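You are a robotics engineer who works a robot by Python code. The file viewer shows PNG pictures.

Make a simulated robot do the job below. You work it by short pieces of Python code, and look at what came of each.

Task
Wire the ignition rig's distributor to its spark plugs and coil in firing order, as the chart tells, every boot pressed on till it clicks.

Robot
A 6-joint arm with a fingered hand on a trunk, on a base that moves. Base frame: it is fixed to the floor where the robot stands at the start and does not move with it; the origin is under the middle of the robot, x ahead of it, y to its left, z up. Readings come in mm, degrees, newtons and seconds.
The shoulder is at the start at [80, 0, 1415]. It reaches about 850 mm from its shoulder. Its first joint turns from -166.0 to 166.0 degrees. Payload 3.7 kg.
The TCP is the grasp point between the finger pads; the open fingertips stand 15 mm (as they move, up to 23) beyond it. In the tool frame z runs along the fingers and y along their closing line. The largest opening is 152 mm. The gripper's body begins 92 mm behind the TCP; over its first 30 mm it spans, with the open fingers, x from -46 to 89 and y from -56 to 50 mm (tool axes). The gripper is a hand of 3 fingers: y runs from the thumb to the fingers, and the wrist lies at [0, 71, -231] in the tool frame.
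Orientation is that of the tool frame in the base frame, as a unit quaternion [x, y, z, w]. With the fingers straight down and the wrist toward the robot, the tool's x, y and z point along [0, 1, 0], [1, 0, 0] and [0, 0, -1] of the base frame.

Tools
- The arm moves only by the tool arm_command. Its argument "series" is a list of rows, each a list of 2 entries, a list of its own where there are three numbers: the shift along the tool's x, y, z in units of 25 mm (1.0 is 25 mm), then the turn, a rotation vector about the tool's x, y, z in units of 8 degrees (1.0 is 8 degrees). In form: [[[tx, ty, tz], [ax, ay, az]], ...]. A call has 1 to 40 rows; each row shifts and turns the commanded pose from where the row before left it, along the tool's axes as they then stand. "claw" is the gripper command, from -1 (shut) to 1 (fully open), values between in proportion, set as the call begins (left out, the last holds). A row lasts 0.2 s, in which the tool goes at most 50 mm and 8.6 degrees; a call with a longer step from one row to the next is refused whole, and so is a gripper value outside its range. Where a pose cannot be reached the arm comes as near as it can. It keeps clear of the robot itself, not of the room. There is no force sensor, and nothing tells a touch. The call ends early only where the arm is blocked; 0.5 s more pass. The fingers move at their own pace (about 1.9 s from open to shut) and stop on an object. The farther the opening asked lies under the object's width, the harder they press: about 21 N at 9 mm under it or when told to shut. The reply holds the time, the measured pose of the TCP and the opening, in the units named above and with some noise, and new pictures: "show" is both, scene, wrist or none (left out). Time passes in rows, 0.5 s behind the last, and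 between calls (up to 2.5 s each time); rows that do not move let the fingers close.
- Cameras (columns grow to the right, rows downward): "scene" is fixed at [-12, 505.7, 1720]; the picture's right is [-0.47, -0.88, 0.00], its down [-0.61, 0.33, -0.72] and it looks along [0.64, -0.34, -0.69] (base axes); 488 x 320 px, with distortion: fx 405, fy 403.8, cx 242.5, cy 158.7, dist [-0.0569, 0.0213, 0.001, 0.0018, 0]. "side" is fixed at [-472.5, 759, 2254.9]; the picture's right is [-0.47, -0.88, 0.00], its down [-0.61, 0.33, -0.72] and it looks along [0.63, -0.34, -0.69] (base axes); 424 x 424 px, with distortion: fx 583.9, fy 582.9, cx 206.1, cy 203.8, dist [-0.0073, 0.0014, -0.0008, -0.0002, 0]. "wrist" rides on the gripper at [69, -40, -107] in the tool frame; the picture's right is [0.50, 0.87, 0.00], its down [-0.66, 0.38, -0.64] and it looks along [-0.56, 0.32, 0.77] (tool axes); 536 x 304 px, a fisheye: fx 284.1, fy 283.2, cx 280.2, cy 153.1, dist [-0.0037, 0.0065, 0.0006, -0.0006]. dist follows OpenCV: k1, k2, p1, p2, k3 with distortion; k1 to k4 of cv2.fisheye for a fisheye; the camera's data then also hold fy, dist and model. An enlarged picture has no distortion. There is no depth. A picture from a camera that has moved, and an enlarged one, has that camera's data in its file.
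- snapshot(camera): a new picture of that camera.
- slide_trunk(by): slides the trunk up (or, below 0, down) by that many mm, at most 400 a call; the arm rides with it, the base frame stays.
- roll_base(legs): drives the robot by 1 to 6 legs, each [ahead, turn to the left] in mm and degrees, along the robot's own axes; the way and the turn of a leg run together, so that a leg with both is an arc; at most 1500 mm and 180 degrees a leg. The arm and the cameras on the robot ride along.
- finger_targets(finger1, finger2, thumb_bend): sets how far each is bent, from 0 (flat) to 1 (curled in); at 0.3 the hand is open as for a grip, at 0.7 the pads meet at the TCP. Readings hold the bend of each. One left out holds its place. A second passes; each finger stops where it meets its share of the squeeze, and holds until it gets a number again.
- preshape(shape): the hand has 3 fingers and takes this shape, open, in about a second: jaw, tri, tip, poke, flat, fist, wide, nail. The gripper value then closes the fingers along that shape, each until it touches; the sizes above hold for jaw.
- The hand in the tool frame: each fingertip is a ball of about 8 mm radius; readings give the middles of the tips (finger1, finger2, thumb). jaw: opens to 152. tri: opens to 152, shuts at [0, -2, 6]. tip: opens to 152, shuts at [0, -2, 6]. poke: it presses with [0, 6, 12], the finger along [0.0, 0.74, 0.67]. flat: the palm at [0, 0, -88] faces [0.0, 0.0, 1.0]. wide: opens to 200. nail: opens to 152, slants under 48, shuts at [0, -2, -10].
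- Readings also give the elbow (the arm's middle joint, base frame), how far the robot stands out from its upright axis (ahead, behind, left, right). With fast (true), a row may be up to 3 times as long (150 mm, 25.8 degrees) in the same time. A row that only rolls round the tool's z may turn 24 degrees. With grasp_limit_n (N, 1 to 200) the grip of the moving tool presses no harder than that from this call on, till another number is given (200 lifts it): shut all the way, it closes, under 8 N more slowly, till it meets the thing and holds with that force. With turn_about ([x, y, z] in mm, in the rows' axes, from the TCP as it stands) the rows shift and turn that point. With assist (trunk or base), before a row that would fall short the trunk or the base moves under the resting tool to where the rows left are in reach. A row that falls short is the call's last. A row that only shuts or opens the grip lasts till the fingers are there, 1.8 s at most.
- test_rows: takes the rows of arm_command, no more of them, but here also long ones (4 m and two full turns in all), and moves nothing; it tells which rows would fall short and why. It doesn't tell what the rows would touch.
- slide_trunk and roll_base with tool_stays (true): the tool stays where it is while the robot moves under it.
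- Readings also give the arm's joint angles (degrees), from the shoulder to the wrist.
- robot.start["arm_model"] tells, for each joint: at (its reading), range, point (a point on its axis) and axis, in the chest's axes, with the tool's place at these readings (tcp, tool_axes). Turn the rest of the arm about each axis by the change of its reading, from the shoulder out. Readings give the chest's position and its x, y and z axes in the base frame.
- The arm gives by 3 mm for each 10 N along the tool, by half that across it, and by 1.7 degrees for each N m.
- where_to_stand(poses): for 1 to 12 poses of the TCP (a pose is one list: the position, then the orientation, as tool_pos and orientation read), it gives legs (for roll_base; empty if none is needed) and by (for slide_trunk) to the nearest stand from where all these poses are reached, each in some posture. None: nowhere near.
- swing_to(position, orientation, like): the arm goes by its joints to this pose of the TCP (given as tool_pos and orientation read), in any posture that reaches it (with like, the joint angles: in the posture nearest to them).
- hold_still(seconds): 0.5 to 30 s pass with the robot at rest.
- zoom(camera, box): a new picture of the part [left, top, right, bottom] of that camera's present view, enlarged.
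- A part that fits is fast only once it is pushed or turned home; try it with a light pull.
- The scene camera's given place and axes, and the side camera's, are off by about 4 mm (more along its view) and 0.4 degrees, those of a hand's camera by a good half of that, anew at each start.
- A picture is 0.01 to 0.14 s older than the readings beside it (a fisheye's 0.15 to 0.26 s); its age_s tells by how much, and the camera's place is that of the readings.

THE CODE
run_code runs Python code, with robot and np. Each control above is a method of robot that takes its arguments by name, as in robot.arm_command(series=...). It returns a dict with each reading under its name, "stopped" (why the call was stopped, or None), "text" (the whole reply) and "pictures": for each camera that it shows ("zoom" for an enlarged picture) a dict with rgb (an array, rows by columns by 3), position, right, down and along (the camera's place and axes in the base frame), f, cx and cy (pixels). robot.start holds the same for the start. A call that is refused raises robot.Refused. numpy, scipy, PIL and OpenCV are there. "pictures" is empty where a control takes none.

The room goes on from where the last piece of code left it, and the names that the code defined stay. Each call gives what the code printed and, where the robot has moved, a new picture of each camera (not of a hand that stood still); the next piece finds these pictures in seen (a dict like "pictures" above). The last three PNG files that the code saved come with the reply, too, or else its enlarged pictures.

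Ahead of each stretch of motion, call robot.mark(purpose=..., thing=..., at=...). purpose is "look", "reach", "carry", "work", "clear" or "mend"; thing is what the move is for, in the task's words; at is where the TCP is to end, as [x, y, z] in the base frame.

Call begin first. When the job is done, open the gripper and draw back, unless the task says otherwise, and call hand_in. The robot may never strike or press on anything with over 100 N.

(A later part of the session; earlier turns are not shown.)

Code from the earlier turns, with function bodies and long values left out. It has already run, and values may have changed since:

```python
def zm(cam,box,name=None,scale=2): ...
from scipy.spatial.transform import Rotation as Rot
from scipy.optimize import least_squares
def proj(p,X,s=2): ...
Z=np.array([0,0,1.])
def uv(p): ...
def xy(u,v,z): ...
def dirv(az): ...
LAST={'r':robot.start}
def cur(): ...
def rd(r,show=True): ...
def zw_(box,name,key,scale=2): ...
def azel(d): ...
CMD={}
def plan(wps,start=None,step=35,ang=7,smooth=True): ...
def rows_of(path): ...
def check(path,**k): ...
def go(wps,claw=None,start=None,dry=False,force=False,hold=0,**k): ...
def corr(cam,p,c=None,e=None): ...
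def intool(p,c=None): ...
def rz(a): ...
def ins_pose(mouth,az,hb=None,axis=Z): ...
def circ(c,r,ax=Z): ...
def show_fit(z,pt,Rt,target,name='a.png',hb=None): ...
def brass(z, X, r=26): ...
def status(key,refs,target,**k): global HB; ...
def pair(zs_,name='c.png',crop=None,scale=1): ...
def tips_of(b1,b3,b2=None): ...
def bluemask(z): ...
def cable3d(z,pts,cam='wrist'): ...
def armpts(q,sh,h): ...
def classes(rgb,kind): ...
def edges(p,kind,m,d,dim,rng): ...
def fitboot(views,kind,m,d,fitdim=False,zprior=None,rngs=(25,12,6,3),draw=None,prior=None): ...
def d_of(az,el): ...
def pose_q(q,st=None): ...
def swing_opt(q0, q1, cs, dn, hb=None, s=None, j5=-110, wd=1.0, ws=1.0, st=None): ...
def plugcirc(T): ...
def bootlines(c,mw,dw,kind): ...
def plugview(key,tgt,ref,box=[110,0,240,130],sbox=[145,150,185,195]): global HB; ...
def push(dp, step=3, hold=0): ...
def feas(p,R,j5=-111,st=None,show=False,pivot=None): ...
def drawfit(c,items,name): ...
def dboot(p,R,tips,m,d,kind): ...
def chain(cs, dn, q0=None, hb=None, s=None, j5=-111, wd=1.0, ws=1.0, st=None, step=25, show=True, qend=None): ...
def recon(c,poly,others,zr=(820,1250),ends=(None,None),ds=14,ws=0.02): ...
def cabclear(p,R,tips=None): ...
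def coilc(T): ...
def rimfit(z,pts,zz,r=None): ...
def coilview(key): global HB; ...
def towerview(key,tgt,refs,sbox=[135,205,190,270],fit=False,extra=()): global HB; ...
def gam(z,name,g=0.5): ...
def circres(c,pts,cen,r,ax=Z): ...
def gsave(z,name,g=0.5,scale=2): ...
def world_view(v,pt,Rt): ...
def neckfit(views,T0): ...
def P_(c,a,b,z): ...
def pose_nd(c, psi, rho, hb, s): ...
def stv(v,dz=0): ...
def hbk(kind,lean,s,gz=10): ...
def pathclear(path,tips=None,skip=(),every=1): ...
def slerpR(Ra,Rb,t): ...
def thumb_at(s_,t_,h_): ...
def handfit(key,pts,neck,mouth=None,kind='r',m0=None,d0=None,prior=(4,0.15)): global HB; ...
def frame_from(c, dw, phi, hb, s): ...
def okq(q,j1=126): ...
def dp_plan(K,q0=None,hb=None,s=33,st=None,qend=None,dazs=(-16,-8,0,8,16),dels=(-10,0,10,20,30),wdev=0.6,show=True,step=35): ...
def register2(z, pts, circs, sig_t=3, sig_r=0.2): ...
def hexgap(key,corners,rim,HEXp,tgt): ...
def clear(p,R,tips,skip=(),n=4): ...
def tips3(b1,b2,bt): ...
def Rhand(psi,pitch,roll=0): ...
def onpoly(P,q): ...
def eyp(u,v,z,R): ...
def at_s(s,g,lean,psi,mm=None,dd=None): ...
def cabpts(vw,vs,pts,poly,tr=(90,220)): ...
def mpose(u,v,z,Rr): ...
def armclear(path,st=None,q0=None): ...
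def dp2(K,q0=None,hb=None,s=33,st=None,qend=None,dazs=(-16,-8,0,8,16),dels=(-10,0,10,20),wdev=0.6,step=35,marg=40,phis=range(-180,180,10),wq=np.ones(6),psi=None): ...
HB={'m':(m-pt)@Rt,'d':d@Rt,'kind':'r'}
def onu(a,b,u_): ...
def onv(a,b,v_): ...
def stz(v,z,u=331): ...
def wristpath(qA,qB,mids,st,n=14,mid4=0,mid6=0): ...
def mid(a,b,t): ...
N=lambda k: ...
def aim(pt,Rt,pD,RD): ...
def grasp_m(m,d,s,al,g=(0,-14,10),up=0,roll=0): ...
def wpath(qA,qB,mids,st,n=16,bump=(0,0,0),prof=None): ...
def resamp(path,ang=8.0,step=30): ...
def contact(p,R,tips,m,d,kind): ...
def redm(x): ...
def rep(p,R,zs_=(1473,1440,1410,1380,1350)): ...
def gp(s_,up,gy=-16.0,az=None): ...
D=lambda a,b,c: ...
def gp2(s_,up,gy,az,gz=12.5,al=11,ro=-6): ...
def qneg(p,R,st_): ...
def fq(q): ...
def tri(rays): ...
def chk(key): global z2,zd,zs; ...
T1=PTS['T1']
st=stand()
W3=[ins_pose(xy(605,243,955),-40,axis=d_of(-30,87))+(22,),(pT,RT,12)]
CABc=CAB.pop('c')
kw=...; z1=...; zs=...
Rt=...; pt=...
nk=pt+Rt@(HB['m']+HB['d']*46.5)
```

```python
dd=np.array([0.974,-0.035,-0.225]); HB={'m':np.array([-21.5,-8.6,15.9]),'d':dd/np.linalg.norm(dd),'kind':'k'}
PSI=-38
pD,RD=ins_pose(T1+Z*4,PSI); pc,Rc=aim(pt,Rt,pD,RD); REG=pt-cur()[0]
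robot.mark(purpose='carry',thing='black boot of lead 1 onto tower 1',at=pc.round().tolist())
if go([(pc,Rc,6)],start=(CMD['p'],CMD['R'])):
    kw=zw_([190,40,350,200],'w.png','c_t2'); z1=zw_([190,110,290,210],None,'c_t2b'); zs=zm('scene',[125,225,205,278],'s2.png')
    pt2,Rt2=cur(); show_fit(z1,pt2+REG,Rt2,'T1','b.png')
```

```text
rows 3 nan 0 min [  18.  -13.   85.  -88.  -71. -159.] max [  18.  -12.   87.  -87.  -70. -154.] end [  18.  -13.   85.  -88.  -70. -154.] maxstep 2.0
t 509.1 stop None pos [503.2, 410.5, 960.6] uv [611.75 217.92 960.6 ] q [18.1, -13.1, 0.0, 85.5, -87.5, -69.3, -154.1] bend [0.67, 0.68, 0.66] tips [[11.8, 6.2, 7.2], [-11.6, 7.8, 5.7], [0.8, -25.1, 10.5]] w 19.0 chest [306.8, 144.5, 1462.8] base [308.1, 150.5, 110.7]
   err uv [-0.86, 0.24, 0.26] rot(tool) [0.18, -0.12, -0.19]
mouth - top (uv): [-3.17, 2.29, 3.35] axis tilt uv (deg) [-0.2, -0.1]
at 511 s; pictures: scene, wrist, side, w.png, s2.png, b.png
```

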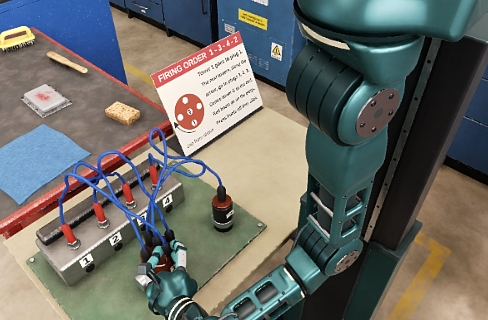

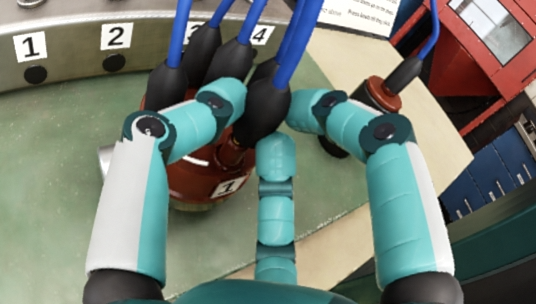

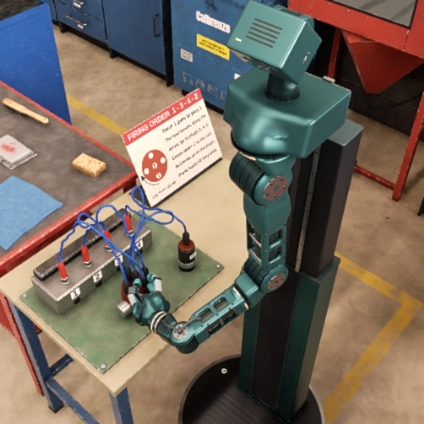

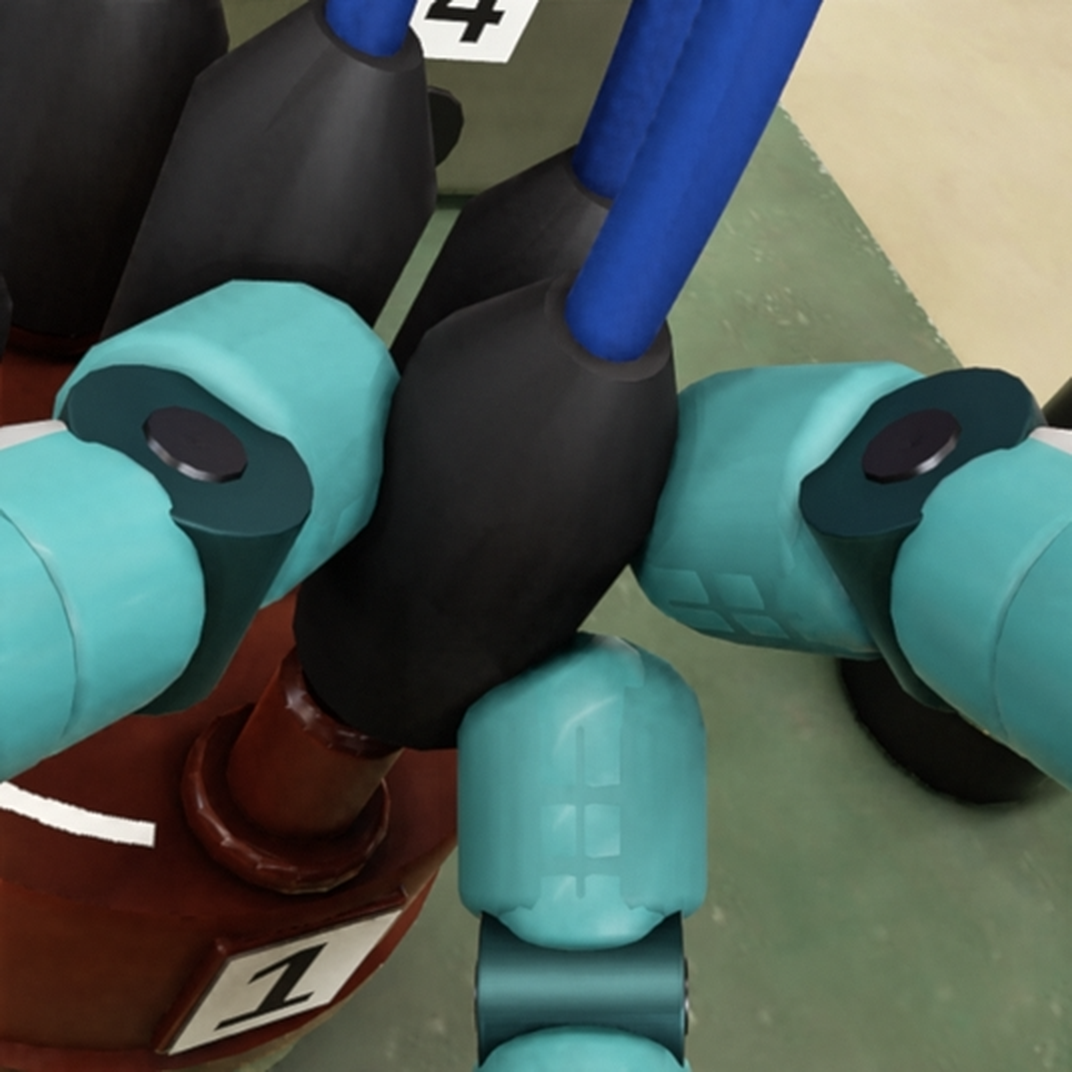

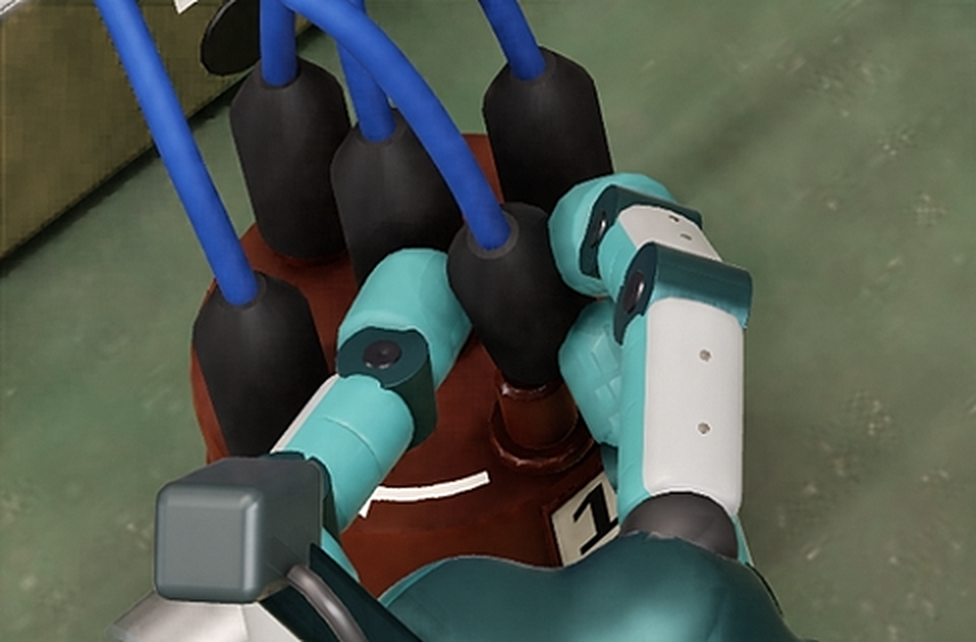

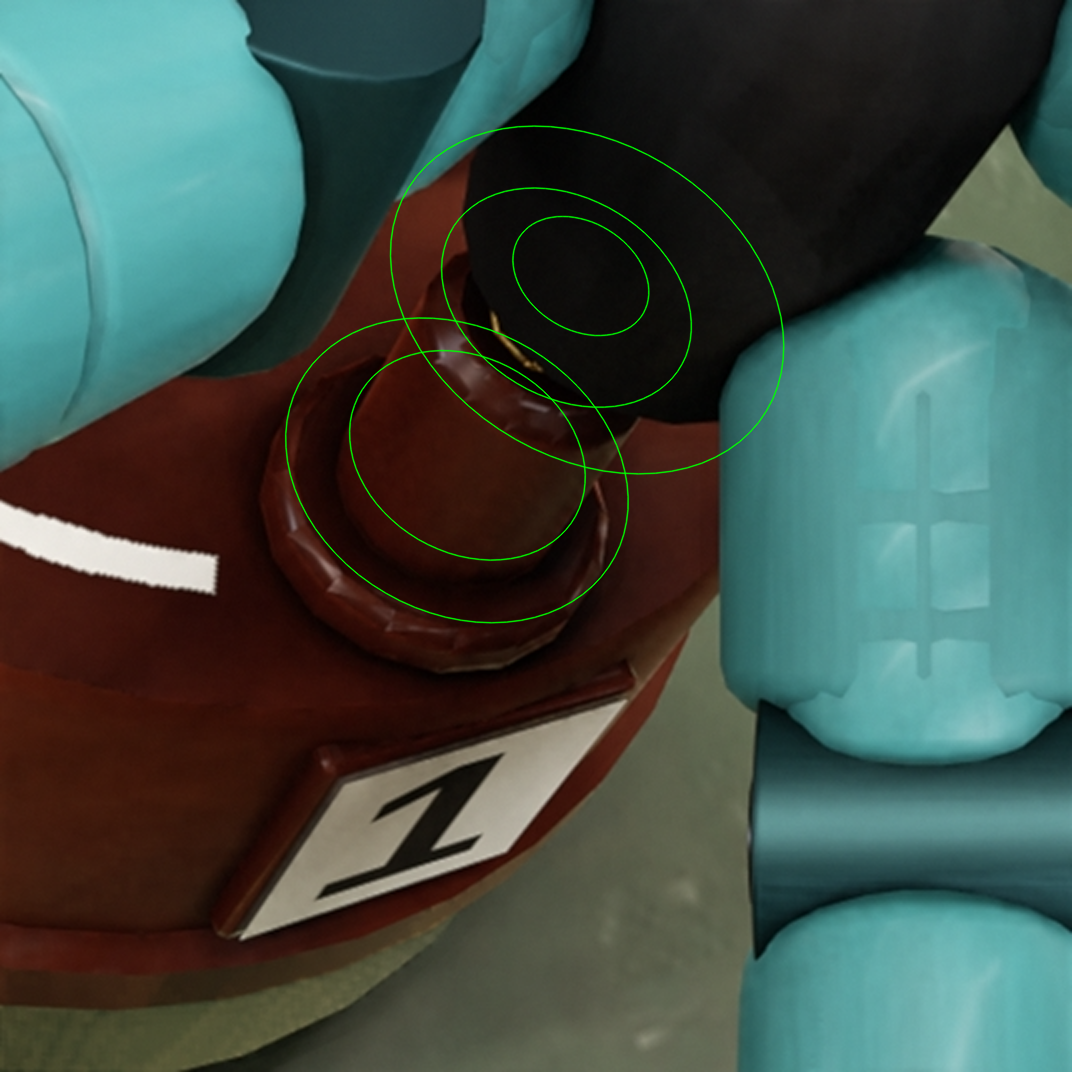

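```python
handfit('c_t2',[(300,590),(294,622),(301,668),(328,706),(365,733),(410,748),(452,747),(578,630),(630,565),(677,400),(668,330),(428,328),(470,305),(545,279)],(614,326),kind='k',prior=(4,0.25))
pt,Rt=register2(z1,[(kw,N('TC'),368,28),(kw,N('T2'),607,170)],[(z1,T1-Z*19,7.25,[(338,470),(352,525),(400,565),(455,582),(510,575),(550,550)]),(z1,T1-Z*21.5,10.9,[(262,500),(280,565),(330,625),(390,660),(450,673),(510,667),(565,630),(600,570),(608,520),(285,420),(335,375)])])
off=show_fit(z1,pt,Rt,'T1','b.png')
nk=pt+Rt@(HB['m']+HB['d']*46.5); c_=corr('scene',zs); print('neck in scene',proj(c_,nk).round(),'TC',proj(c_,N('TC')).round(),'T2',proj(c_,N('T2')).round(),'T3',proj(c_,N('T3')).round())
```

```text
m [-19.7  -6.5  19.7] d [0.919, -0.094, -0.382] lean 22.5 yaw -5.8 e 0.69 [[32.5, 15.8, 0.6], [11.5, 18.3, -9.8], [24.1, 16.5, -0.6]]
reg shift uv [0.71, 1.52, 1.54] rot [-0.08, -0.02, -0.1] res [0.1, 0.4, -0.1, -0.2, -0.4, 0.0, -0.2, -0.0, -0.2, -0.3, -0.3, -0.1, -0.0, 0.1, 0.2, 0.3, 0.2, 0.2, -0.1, -0.1, 0.1, -0.2, -0.2]
mouth - top (uv): [0.18, -3.58, 4.99] axis tilt uv (deg) [-5.5, 8.5]
neck in scene [492. 233.] TC [376. 129.] T2 [531.  63.] T3 [240. 293.]
at 511 s; pictures: a.png, b.png
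```

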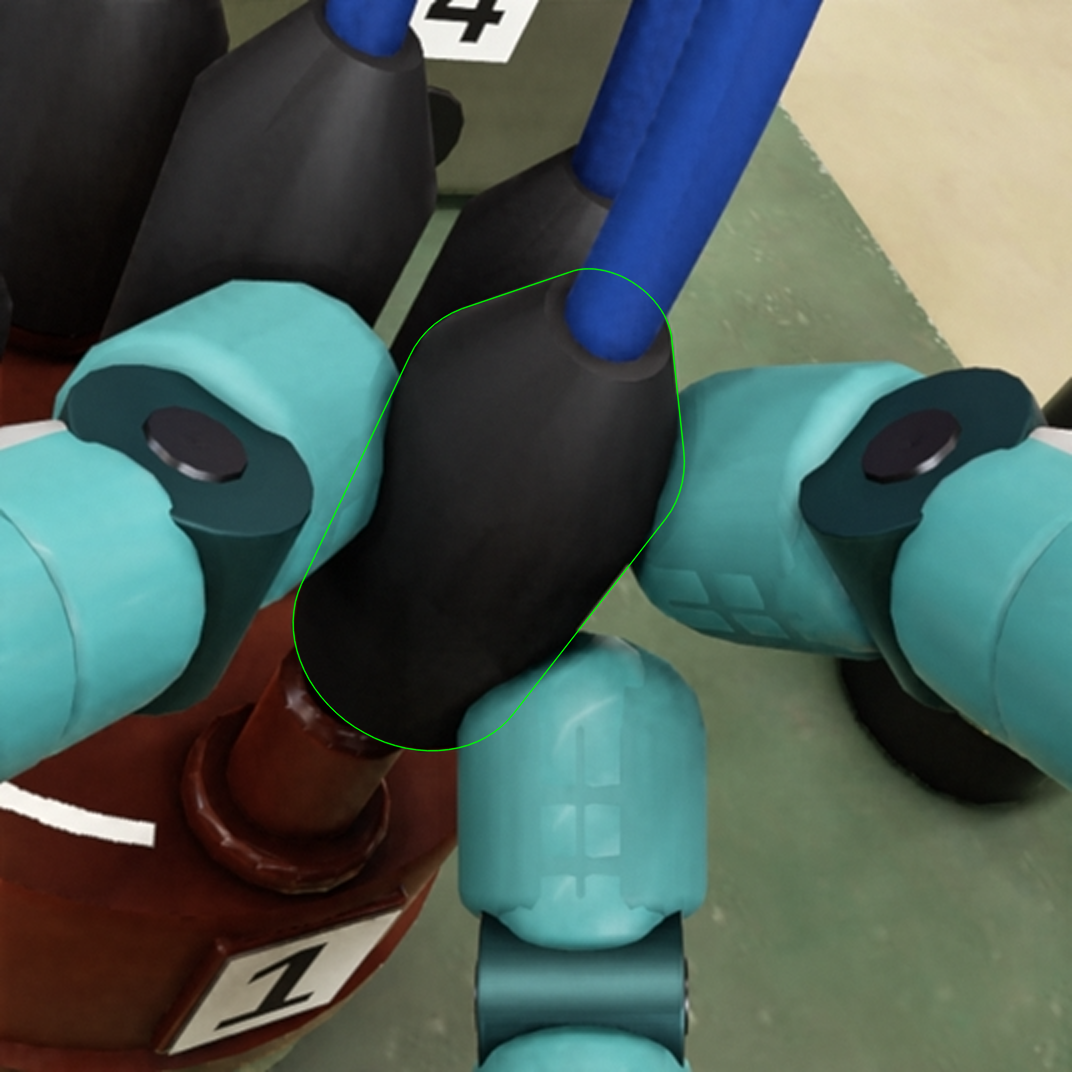

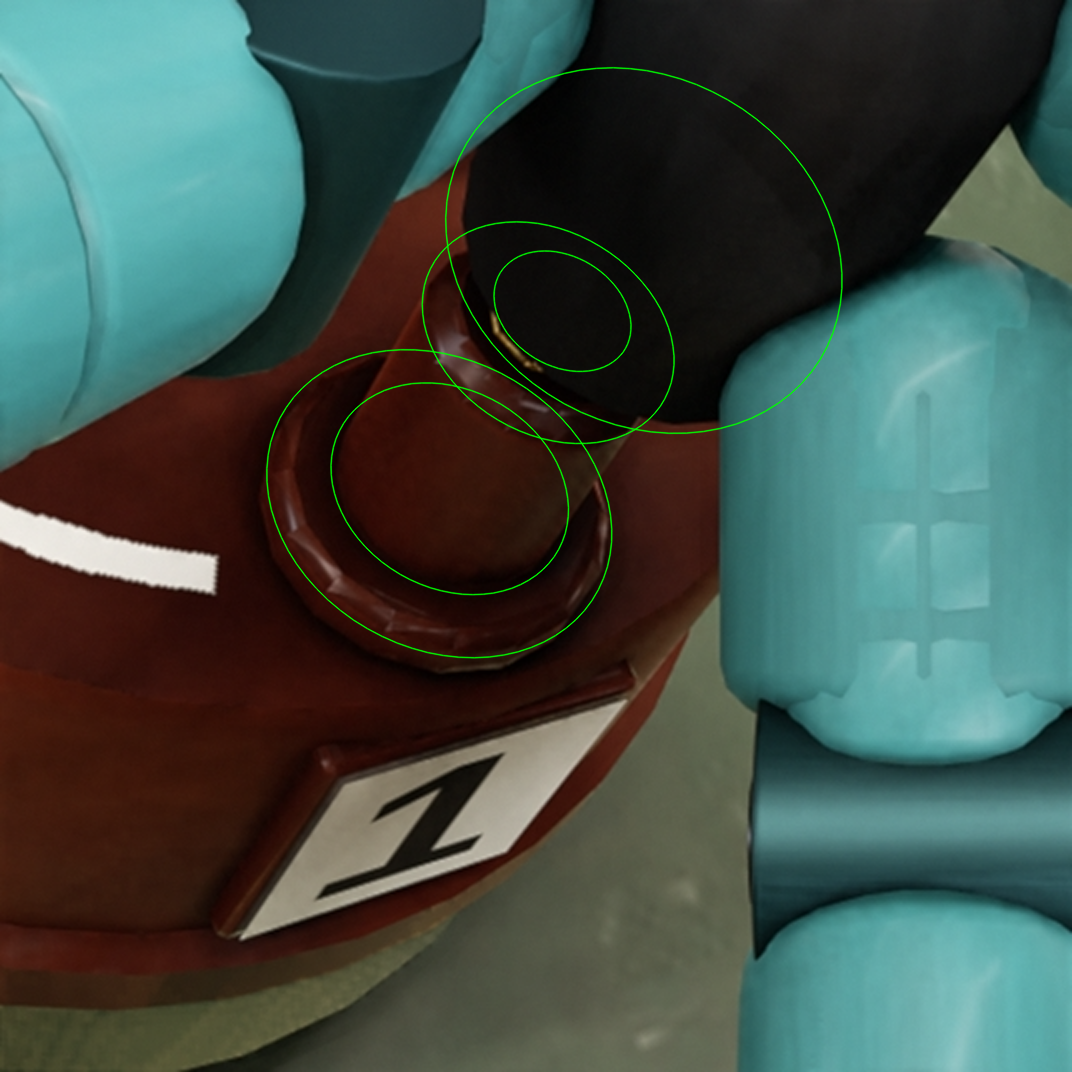

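```python
kw=zw_([190,40,350,200],None,'c_t3'); drawfit(intool(kw),[('k',HB['m'],HB['d'])],'a.png')
z1=zw_([190,110,290,210],None,'c_t3b'); show_fit(z1,pt,Rt,'T1','b.png')
zs=zm('scene',[60,130,220,310],'s2.png'); print(LAST['r']['fingertips'])
```

```text
mouth - top (uv): [0.18, -3.58, 4.99] axis tilt uv (deg) [-5.5, 8.5]
[[11.8, 6.2, 7.2], [-11.6, 7.8, 5.7], [0.8, -25.1, 10.5]]
at 516 s; pictures: a.png, b.png, s2.png
```

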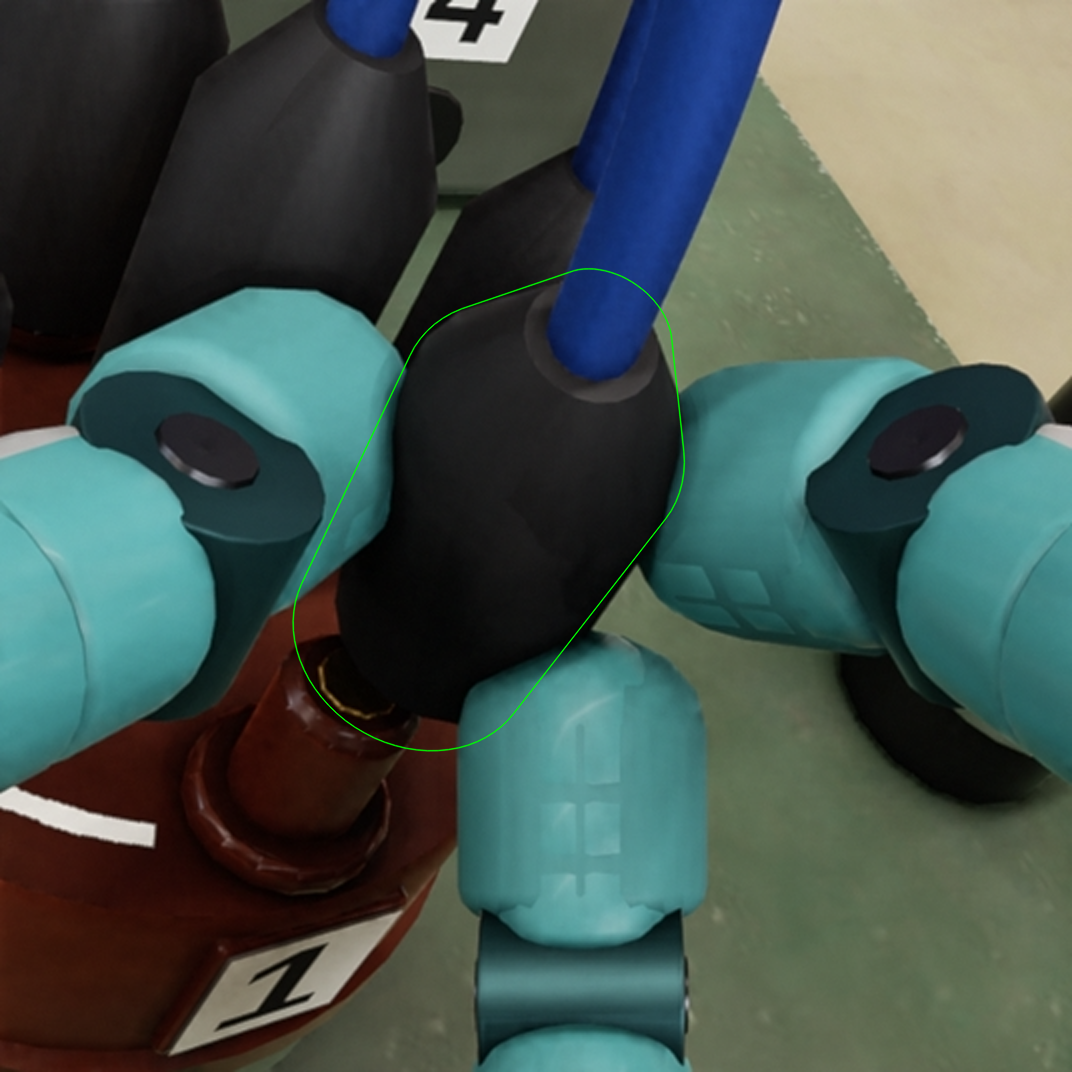

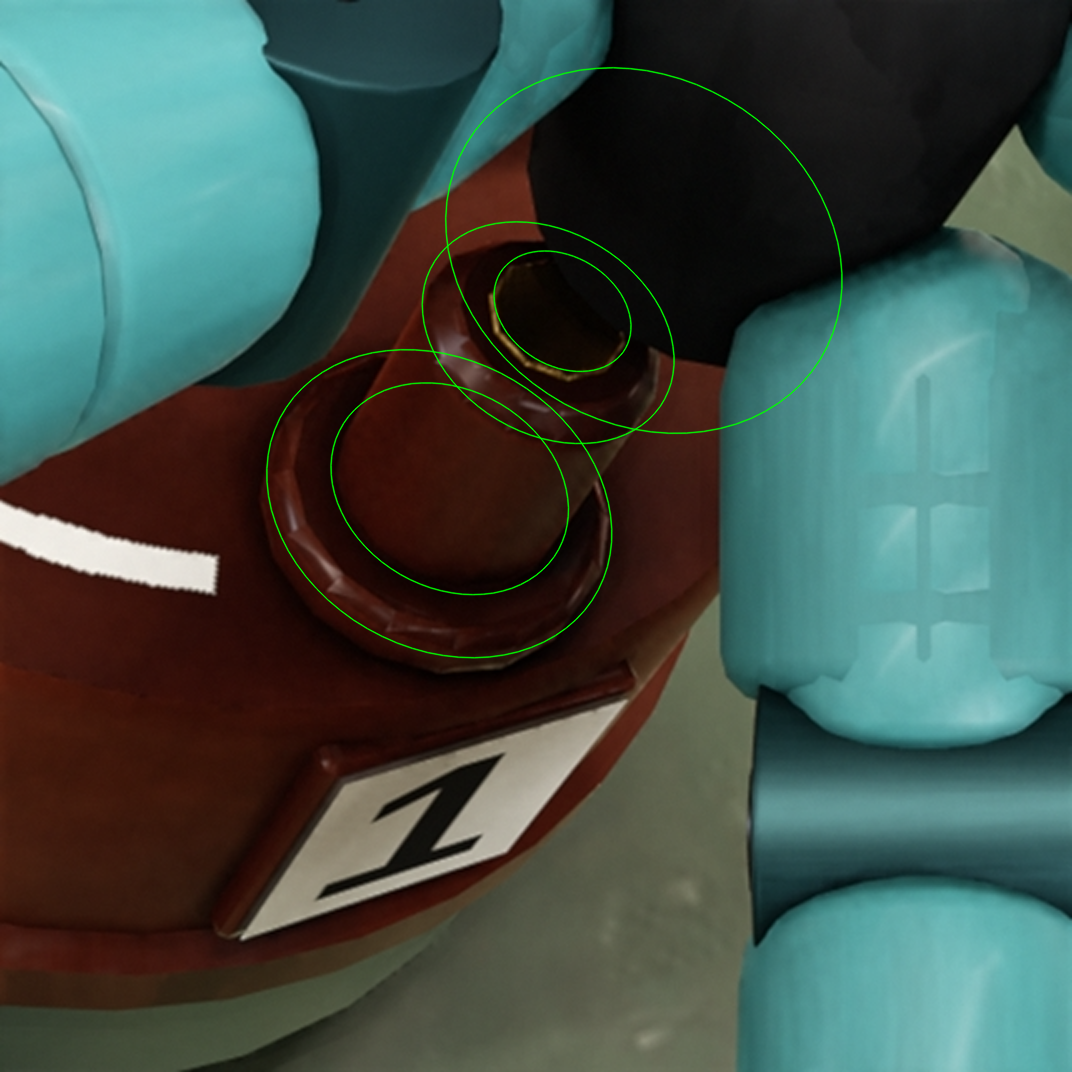

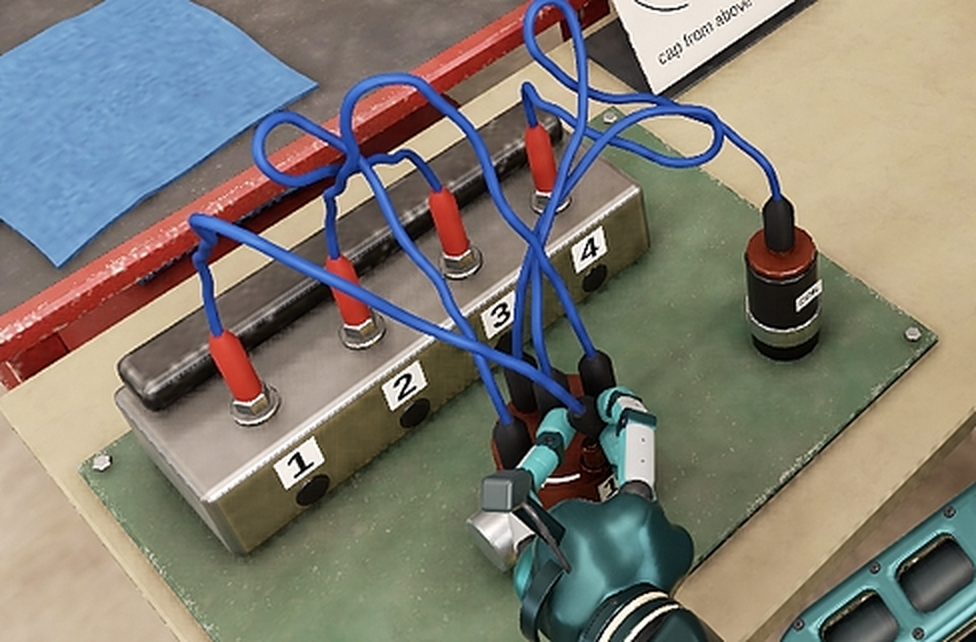

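```python
p0,R0c=CMD['p'],CMD['R']
Wm=[(p0+Z*10-dirv(-38)*4,R0c,10),(xy(592,240,978),Rhand(-41,16),30),(xy(590,290,962),Rhand(-46,24),38),(xy(598,335,915),Rhand(-52,36),35)]
Wm2=[(xy(606,346,880),Rhand(-55,43),25),(xy(609,347,863),Rhand(-55,45),10)]
path1=plan(Wm,(p0,R0c)); path2=plan(Wm2,path1[-1])
J=check(path1+path2[1:]); print(pathclear(path1+path2[1:]))
rows1=rows_of(path1); rows2=rows_of(path2); print(len(rows1),len(rows2))
```

```text
rows 10 nan 0 min [  13.  -13.   60.  -88.  -80. -161.] max [  22.   13.   89.  -61.  -68. -140.] end [  22.   13.   60.  -61.  -68. -140.] maxstep 6.0
[('TC', (9.4, 0)), ('T1', (9.7, 0)), ('T3', (14.0, 0)), ('board', (16.5, 10)), ('cab_d', (20, 0)), ('cab_b', (22, 0)), ('table', (22.5, 10))]
6 4
at 516 s; pictures: none, as the robot has not moved
```

```python
robot.mark(purpose='mend',thing='stand the tilted black boot of lead 1 on the board to grip it anew',at=path2[-1][0].round().tolist())
r=robot.arm_command(series=rows1); LAST['r']=r; CMD['p'],CMD['R']=path1[-1]; rd(r)
tb=r['fingertips'][2][1]
if tb<-19 and not r['stopped']:
    r=robot.arm_command(series=rows2); LAST['r']=r; CMD['p'],CMD['R']=path2[-1]; rd(r)
kw=zw_([190,40,350,200],'w.png','c_m1')
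```

```text
t 518.5 stop None pos [447.8, 515.7, 914.3] uv [594.85 335.6  914.3 ] q [16.9, 8.7, 0.0, 71.2, -64.5, -77.1, -150.1] bend [0.68, 0.68, 0.66] tips [[11.2, 5.8, 7.0], [-10.4, 6.2, 7.3], [-0.3, -23.9, 10.7]] w 17.4 chest [306.7, 144.4, 1462.8] base [308.1, 150.5, 110.7]
t 520.0 stop None pos [456.8, 532.0, 864.0] uv [608.79 347.94 864.  ] q [22.0, 12.8, 0.0, 60.1, -60.5, -68.2, -140.7] bend [0.68, 0.68, 0.66] tips [[11.2, 5.8, 7.0], [-10.4, 6.2, 7.3], [-0.3, -23.9, 10.7]] w 17.4 chest [306.9, 145.1, 1462.8] base [308.1, 150.5, 110.7]
at 520 s; pictures: scene, wrist, side, w.png
```

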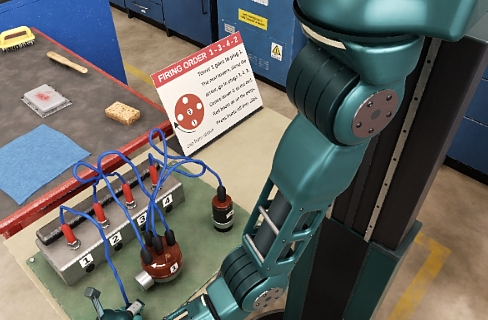

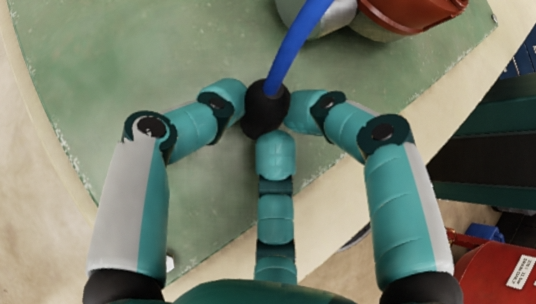

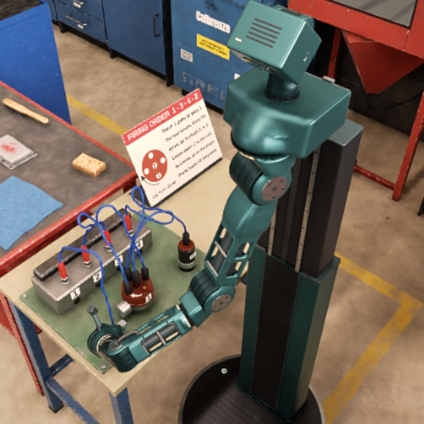

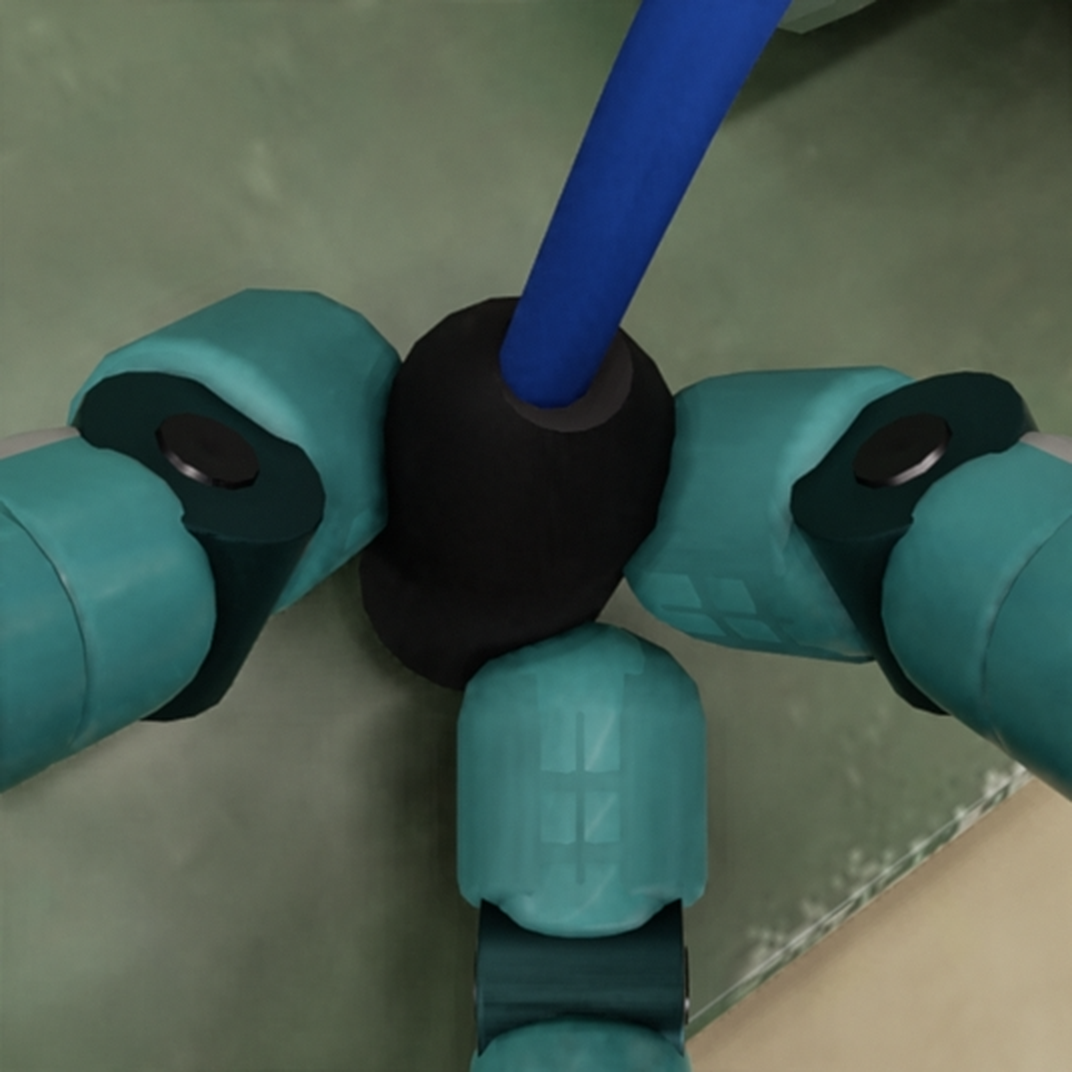

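```python
handfit('c_m1',[(402,362),(440,320),(490,298),(625,328),(655,362),(674,398),(361,558),(362,600),(378,645),(415,676),(455,688),(600,612),(620,575)],(568,370),kind='k',m0=np.array([-18,-5,23.]),d0=np.array([0.8,-0.15,-0.58]),prior=(4,0.25))
pm,Rm=cur(); print('mouth',uv(pm+Rm@HB['m']).round(1),np.round(azel(Rm@HB['d'])))
zs=zm('scene',[0,120,230,320],'s2.png'); zd=zm('side',[20,190,220,390],'s1.png')
```

```text
m [-15.2  -2.7  26.6] d [0.767, -0.214, -0.605] lean 37.2 yaw -15.6 e 1.06 [[30.3, 15.4, 0.9], [13.5, 17.2, -12.2], [25.6, 16.4, -3.3]]
mouth [615.5 342.8 834.4] [ 7. 76.]
at 520 s; pictures: a.png, s2.png, s1.png
```

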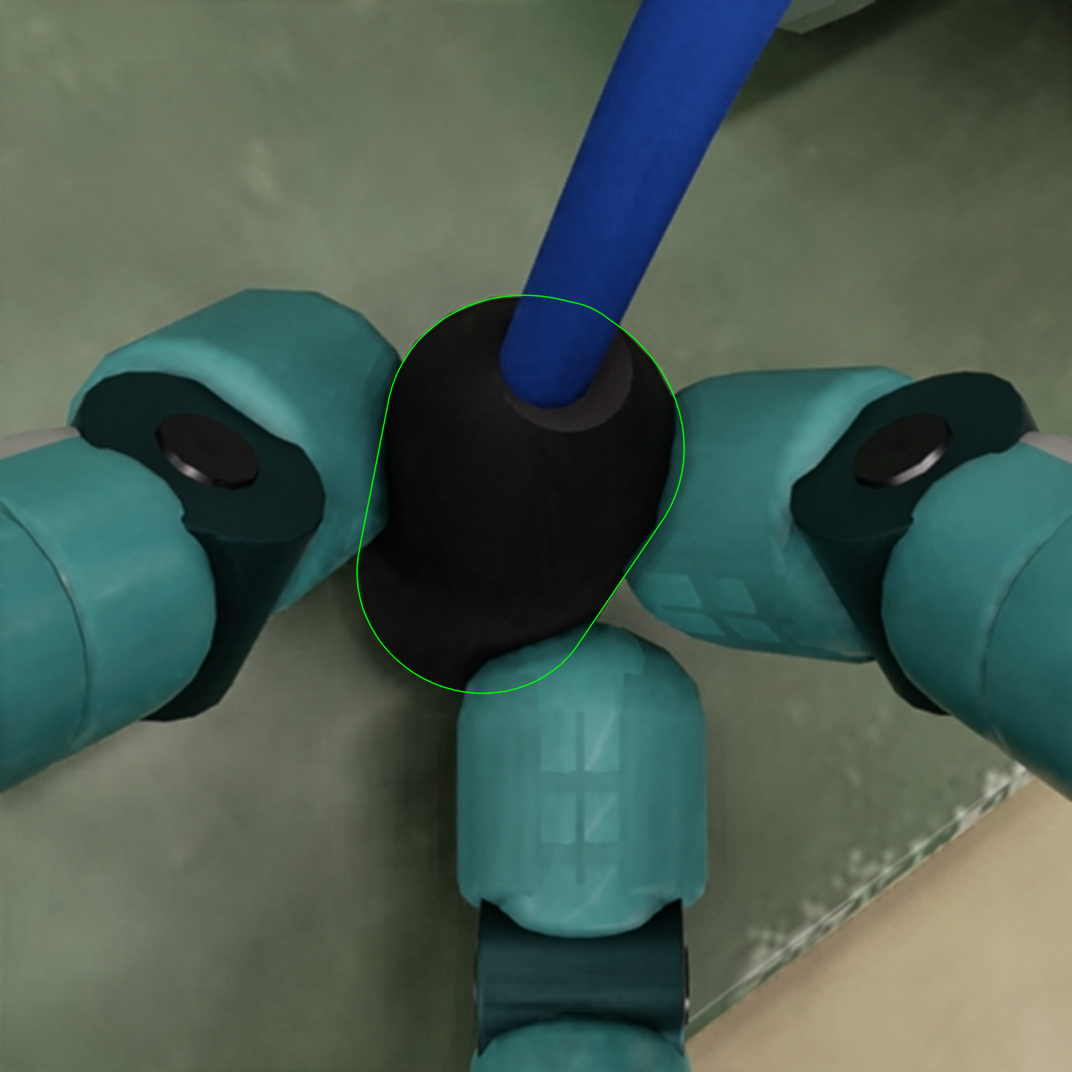

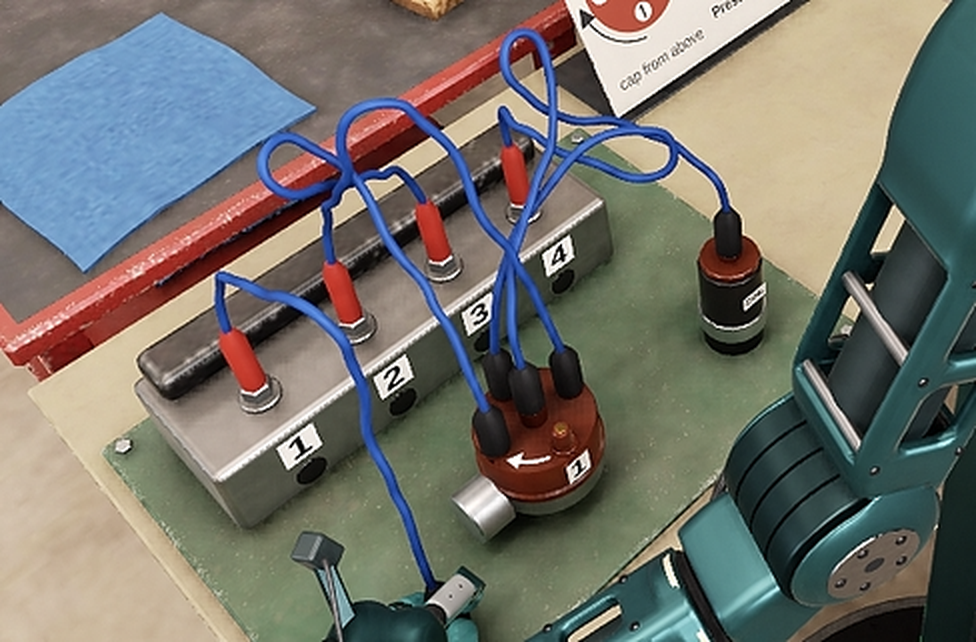

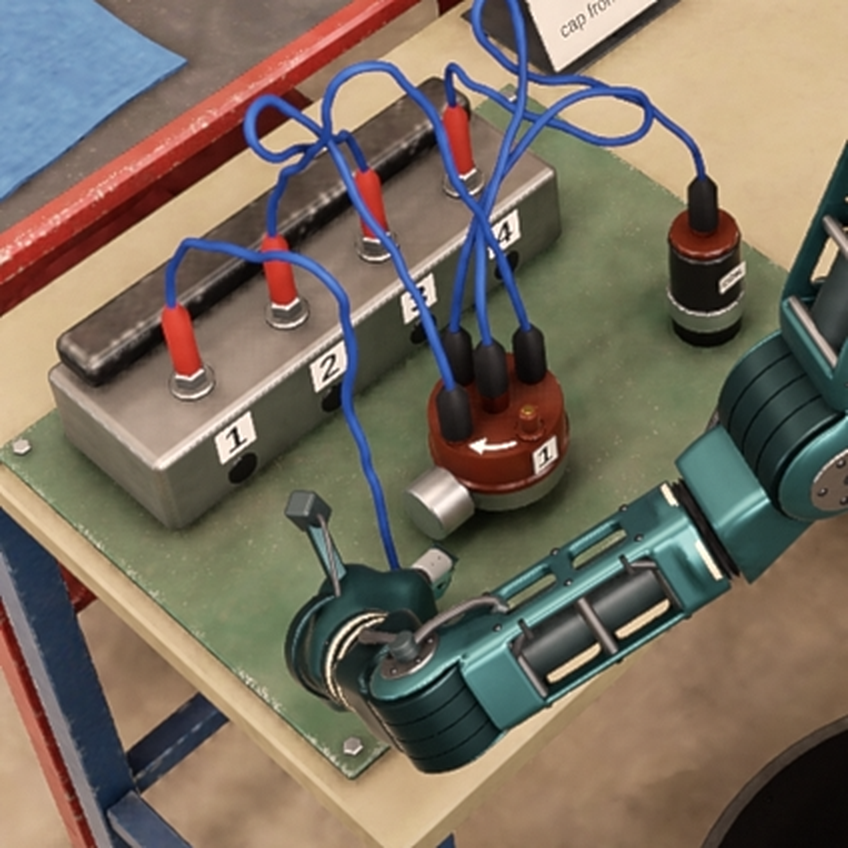

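```python
if push(-Z*7,step=4):
    r=robot.finger_targets(thumb_bend=0.53); LAST['r']=r; rd(r)
    kw=zw_([190,20,350,180],'w.png','c_m2'); zs=zm('scene',[0,120,230,320],'s2.png')
```

```text
rows 2 nan 0 min [  22.   13.   57.  -62.  -68. -140.] max [  22.   13.   60.  -61.  -67. -138.] end [  22.   13.   57.  -62.  -67. -138.] maxstep 1.0
t 520.8 stop None pos [455.9, 531.3, 858.4] uv [607.71 347.58 858.4 ] q [21.9, 13.4, 0.0, 57.7, -61.4, -67.3, -138.8] bend [0.68, 0.68, 0.66] tips [[11.2, 5.8, 7.0], [-10.7, 5.7, 6.6], [-0.3, -23.9, 10.7]] w 17.4 chest [306.6, 144.4, 1462.4] base [308.1, 150.5, 110.7]
   err uv [-1.29, 0.58, 2.4] rot(tool) [-0.16, 0.1, -0.05]
t 521.9 stop None pos [457.0, 531.8, 856.3] uv [608.91 347.68 856.3 ] q [21.9, 13.4, 0.0, 57.6, -61.2, -67.2, -138.8] bend [0.68, 0.68, 0.53] tips [[11.4, 5.6, 6.5], [-9.4, 6.1, 6.6], [0.2, -41.8, 7.2]] w 33.9 chest [306.9, 145.2, 1462.4] base [308.1, 150.5, 110.7]
at 522 s; pictures: scene, wrist, side, w.png, s2.png
```

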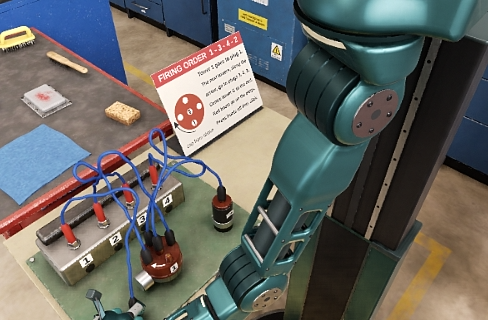

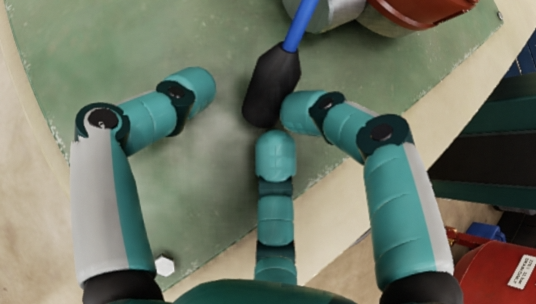

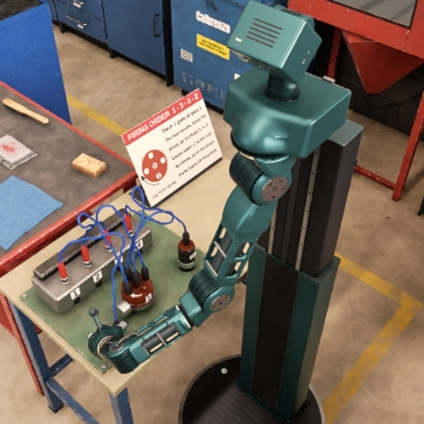

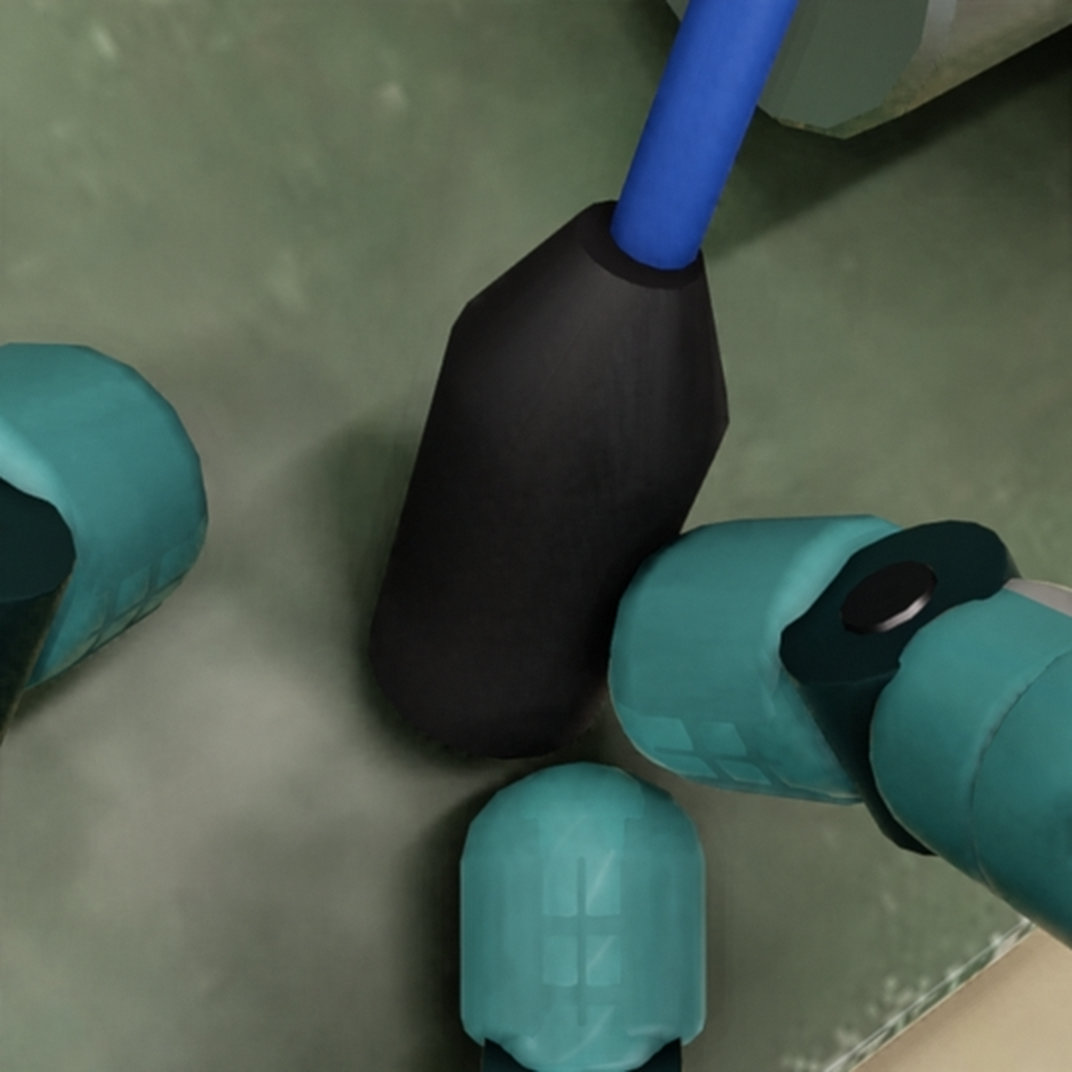

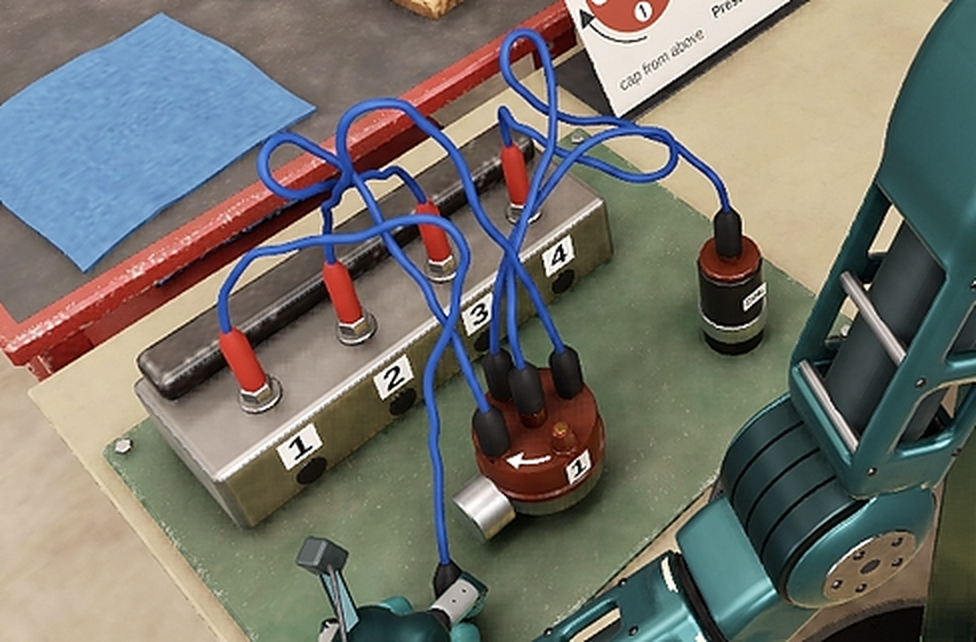

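```python
pm,Rm=cur()
handfit('c_m2',[(468,302),(452,328),(410,480),(372,628),(370,668),(388,708),(425,738),(465,754),(510,758),(552,750),(729,418),(705,475),(684,528),(703,258),(592,205)],(643,243),kind='k',m0=np.array([-15,-3,27.]),d0=np.array([0.98,-0.1,-0.15]),prior=(6,0.3))
MK=pm+Rm@HB['m']; DK=Rm@HB['d']; print('mouth',uv(MK).round(1),np.round(azel(DK)))
from scipy.optimize import minimize
from scipy.interpolate import splprep,splev
Yc=np.array(uv(CABc)); Yc=np.vstack([[833,346,990],[833,346,1003],Yc[2:]])
tck,_=splprep(Yc.T,s=120); tt=np.linspace(0,1,600); Pq=np.array(splev(tt,tck)).T; sl=np.r_[0,np.cumsum(np.linalg.norm(np.diff(Pq,axis=0),axis=1))]
NS=20; Pn=np.stack([np.interp(np.linspace(0,sl[-1],NS+1),sl,Pq[:,k]) for k in range(3)],1); E0=np.diff(Pn,axis=0)/1000; print(sl[-1])
tn=E0/np.linalg.norm(E0,axis=1)[:,None]; d0u=tn[-1]; print(np.round(np.degrees([np.arctan2(d0u[1],d0u[0]),np.arcsin(d0u[2])])))
def minrot(a,b):
    c=np.cross(a,b); return Rot.from_rotvec(c/np.linalg.norm(c)*np.arccos(np.clip(a@b,-1,1)))
def solve(pend,Rend,x0=None,gj=0.8):
    ds=sl[-1]/NS/1000
    def res(x):
        Rs=Rot.concatenate([Rot.identity(),Rot.from_rotvec(x.reshape(-1,3)),Rend])
        dl=(Rs[:-1].inv()*Rs[1:]).as_rotvec(); tj=np.vstack([tn[:1],tn[1:],])[:len(dl)]
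        tw=(dl*tj).sum(1)[:,None]*tj; o=((dl-tw)+np.sqrt(gj)*tw)/np.sqrt(ds)
        e=Pn[0]/1000+Rs.apply(E0).sum(0)-pend/1000
        return np.r_[o.ravel(),e*2000]
    s=least_squares(res,np.zeros(3*(NS-2)) if x0 is None else x0)
    Rs=Rot.concatenate([Rot.identity(),Rot.from_rotvec(s.x.reshape(-1,3)),Rend])
    dl=(Rs[-2].inv()*Rs[-1]).as_rotvec(); M=-Rs[-1].apply(dl)/ds   # moment of the cable on the boot, per EI
    return s.x,M,Pn[0]+np.cumsum(Rs.apply(E0),0)*1000,s.cost
Zu=np.array([0,0,1.]); x=None
for th in (-30,0,20,40,60,80,100):
    Re=Rot.from_rotvec(Zu*np.radians(th))*minrot(-d0u,Zu)
    x,M,Pp,c=solve(np.array([628.5,219.5,985]),Re,x)
    tl=np.cross(M,Zu); print(th,'bend',round(np.hypot(*tl[:2]),2),'pulls top toward az',round(np.degrees(np.arctan2(tl[1],tl[0]))),'torsion',round(M[2],2),'top',Pp[Pp[:,2].argmax()].round(),'E',round(c,2))
```

```text
m [-9.8 -5.1 26.5] d [0.945, -0.203, -0.257] lean 14.9 yaw -12.1 e 0.81 [[23.0, 20.8, -13.7], [3.2, 22.6, -19.1], [21.9, 36.7, -16.0]]
mouth [619.7 340.9 830.6] [-32.  58.]
481.38723970033914
[133. -54.]
-30 bend 9.42 pulls top toward az 16 torsion 0.36 top [ 741.  272. 1179.] E 6.74
0 bend 9.84 pulls top toward az 18 torsion -0.63 top [ 749.  259. 1179.] E 6.78
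20 bend 9.99 pulls top toward az 19 torsion -1.2 top [ 755.  250. 1177.] E 7.03
40 bend 10.03 pulls top toward az 21 torsion -1.78 top [ 760.  240. 1174.] E 7.45
60 bend 9.96 pulls top toward az 22 torsion -2.41 top [ 764.  231. 1169.] E 8.06
80 bend 9.82 pulls top toward az 23 torsion -3.15 top [ 768.  222. 1163.] E 8.86
100 bend 9.63 pulls top toward az 24 torsion -4.02 top [ 771.  215. 1156.] E 9.89
at 522 s; pictures: a.png
```

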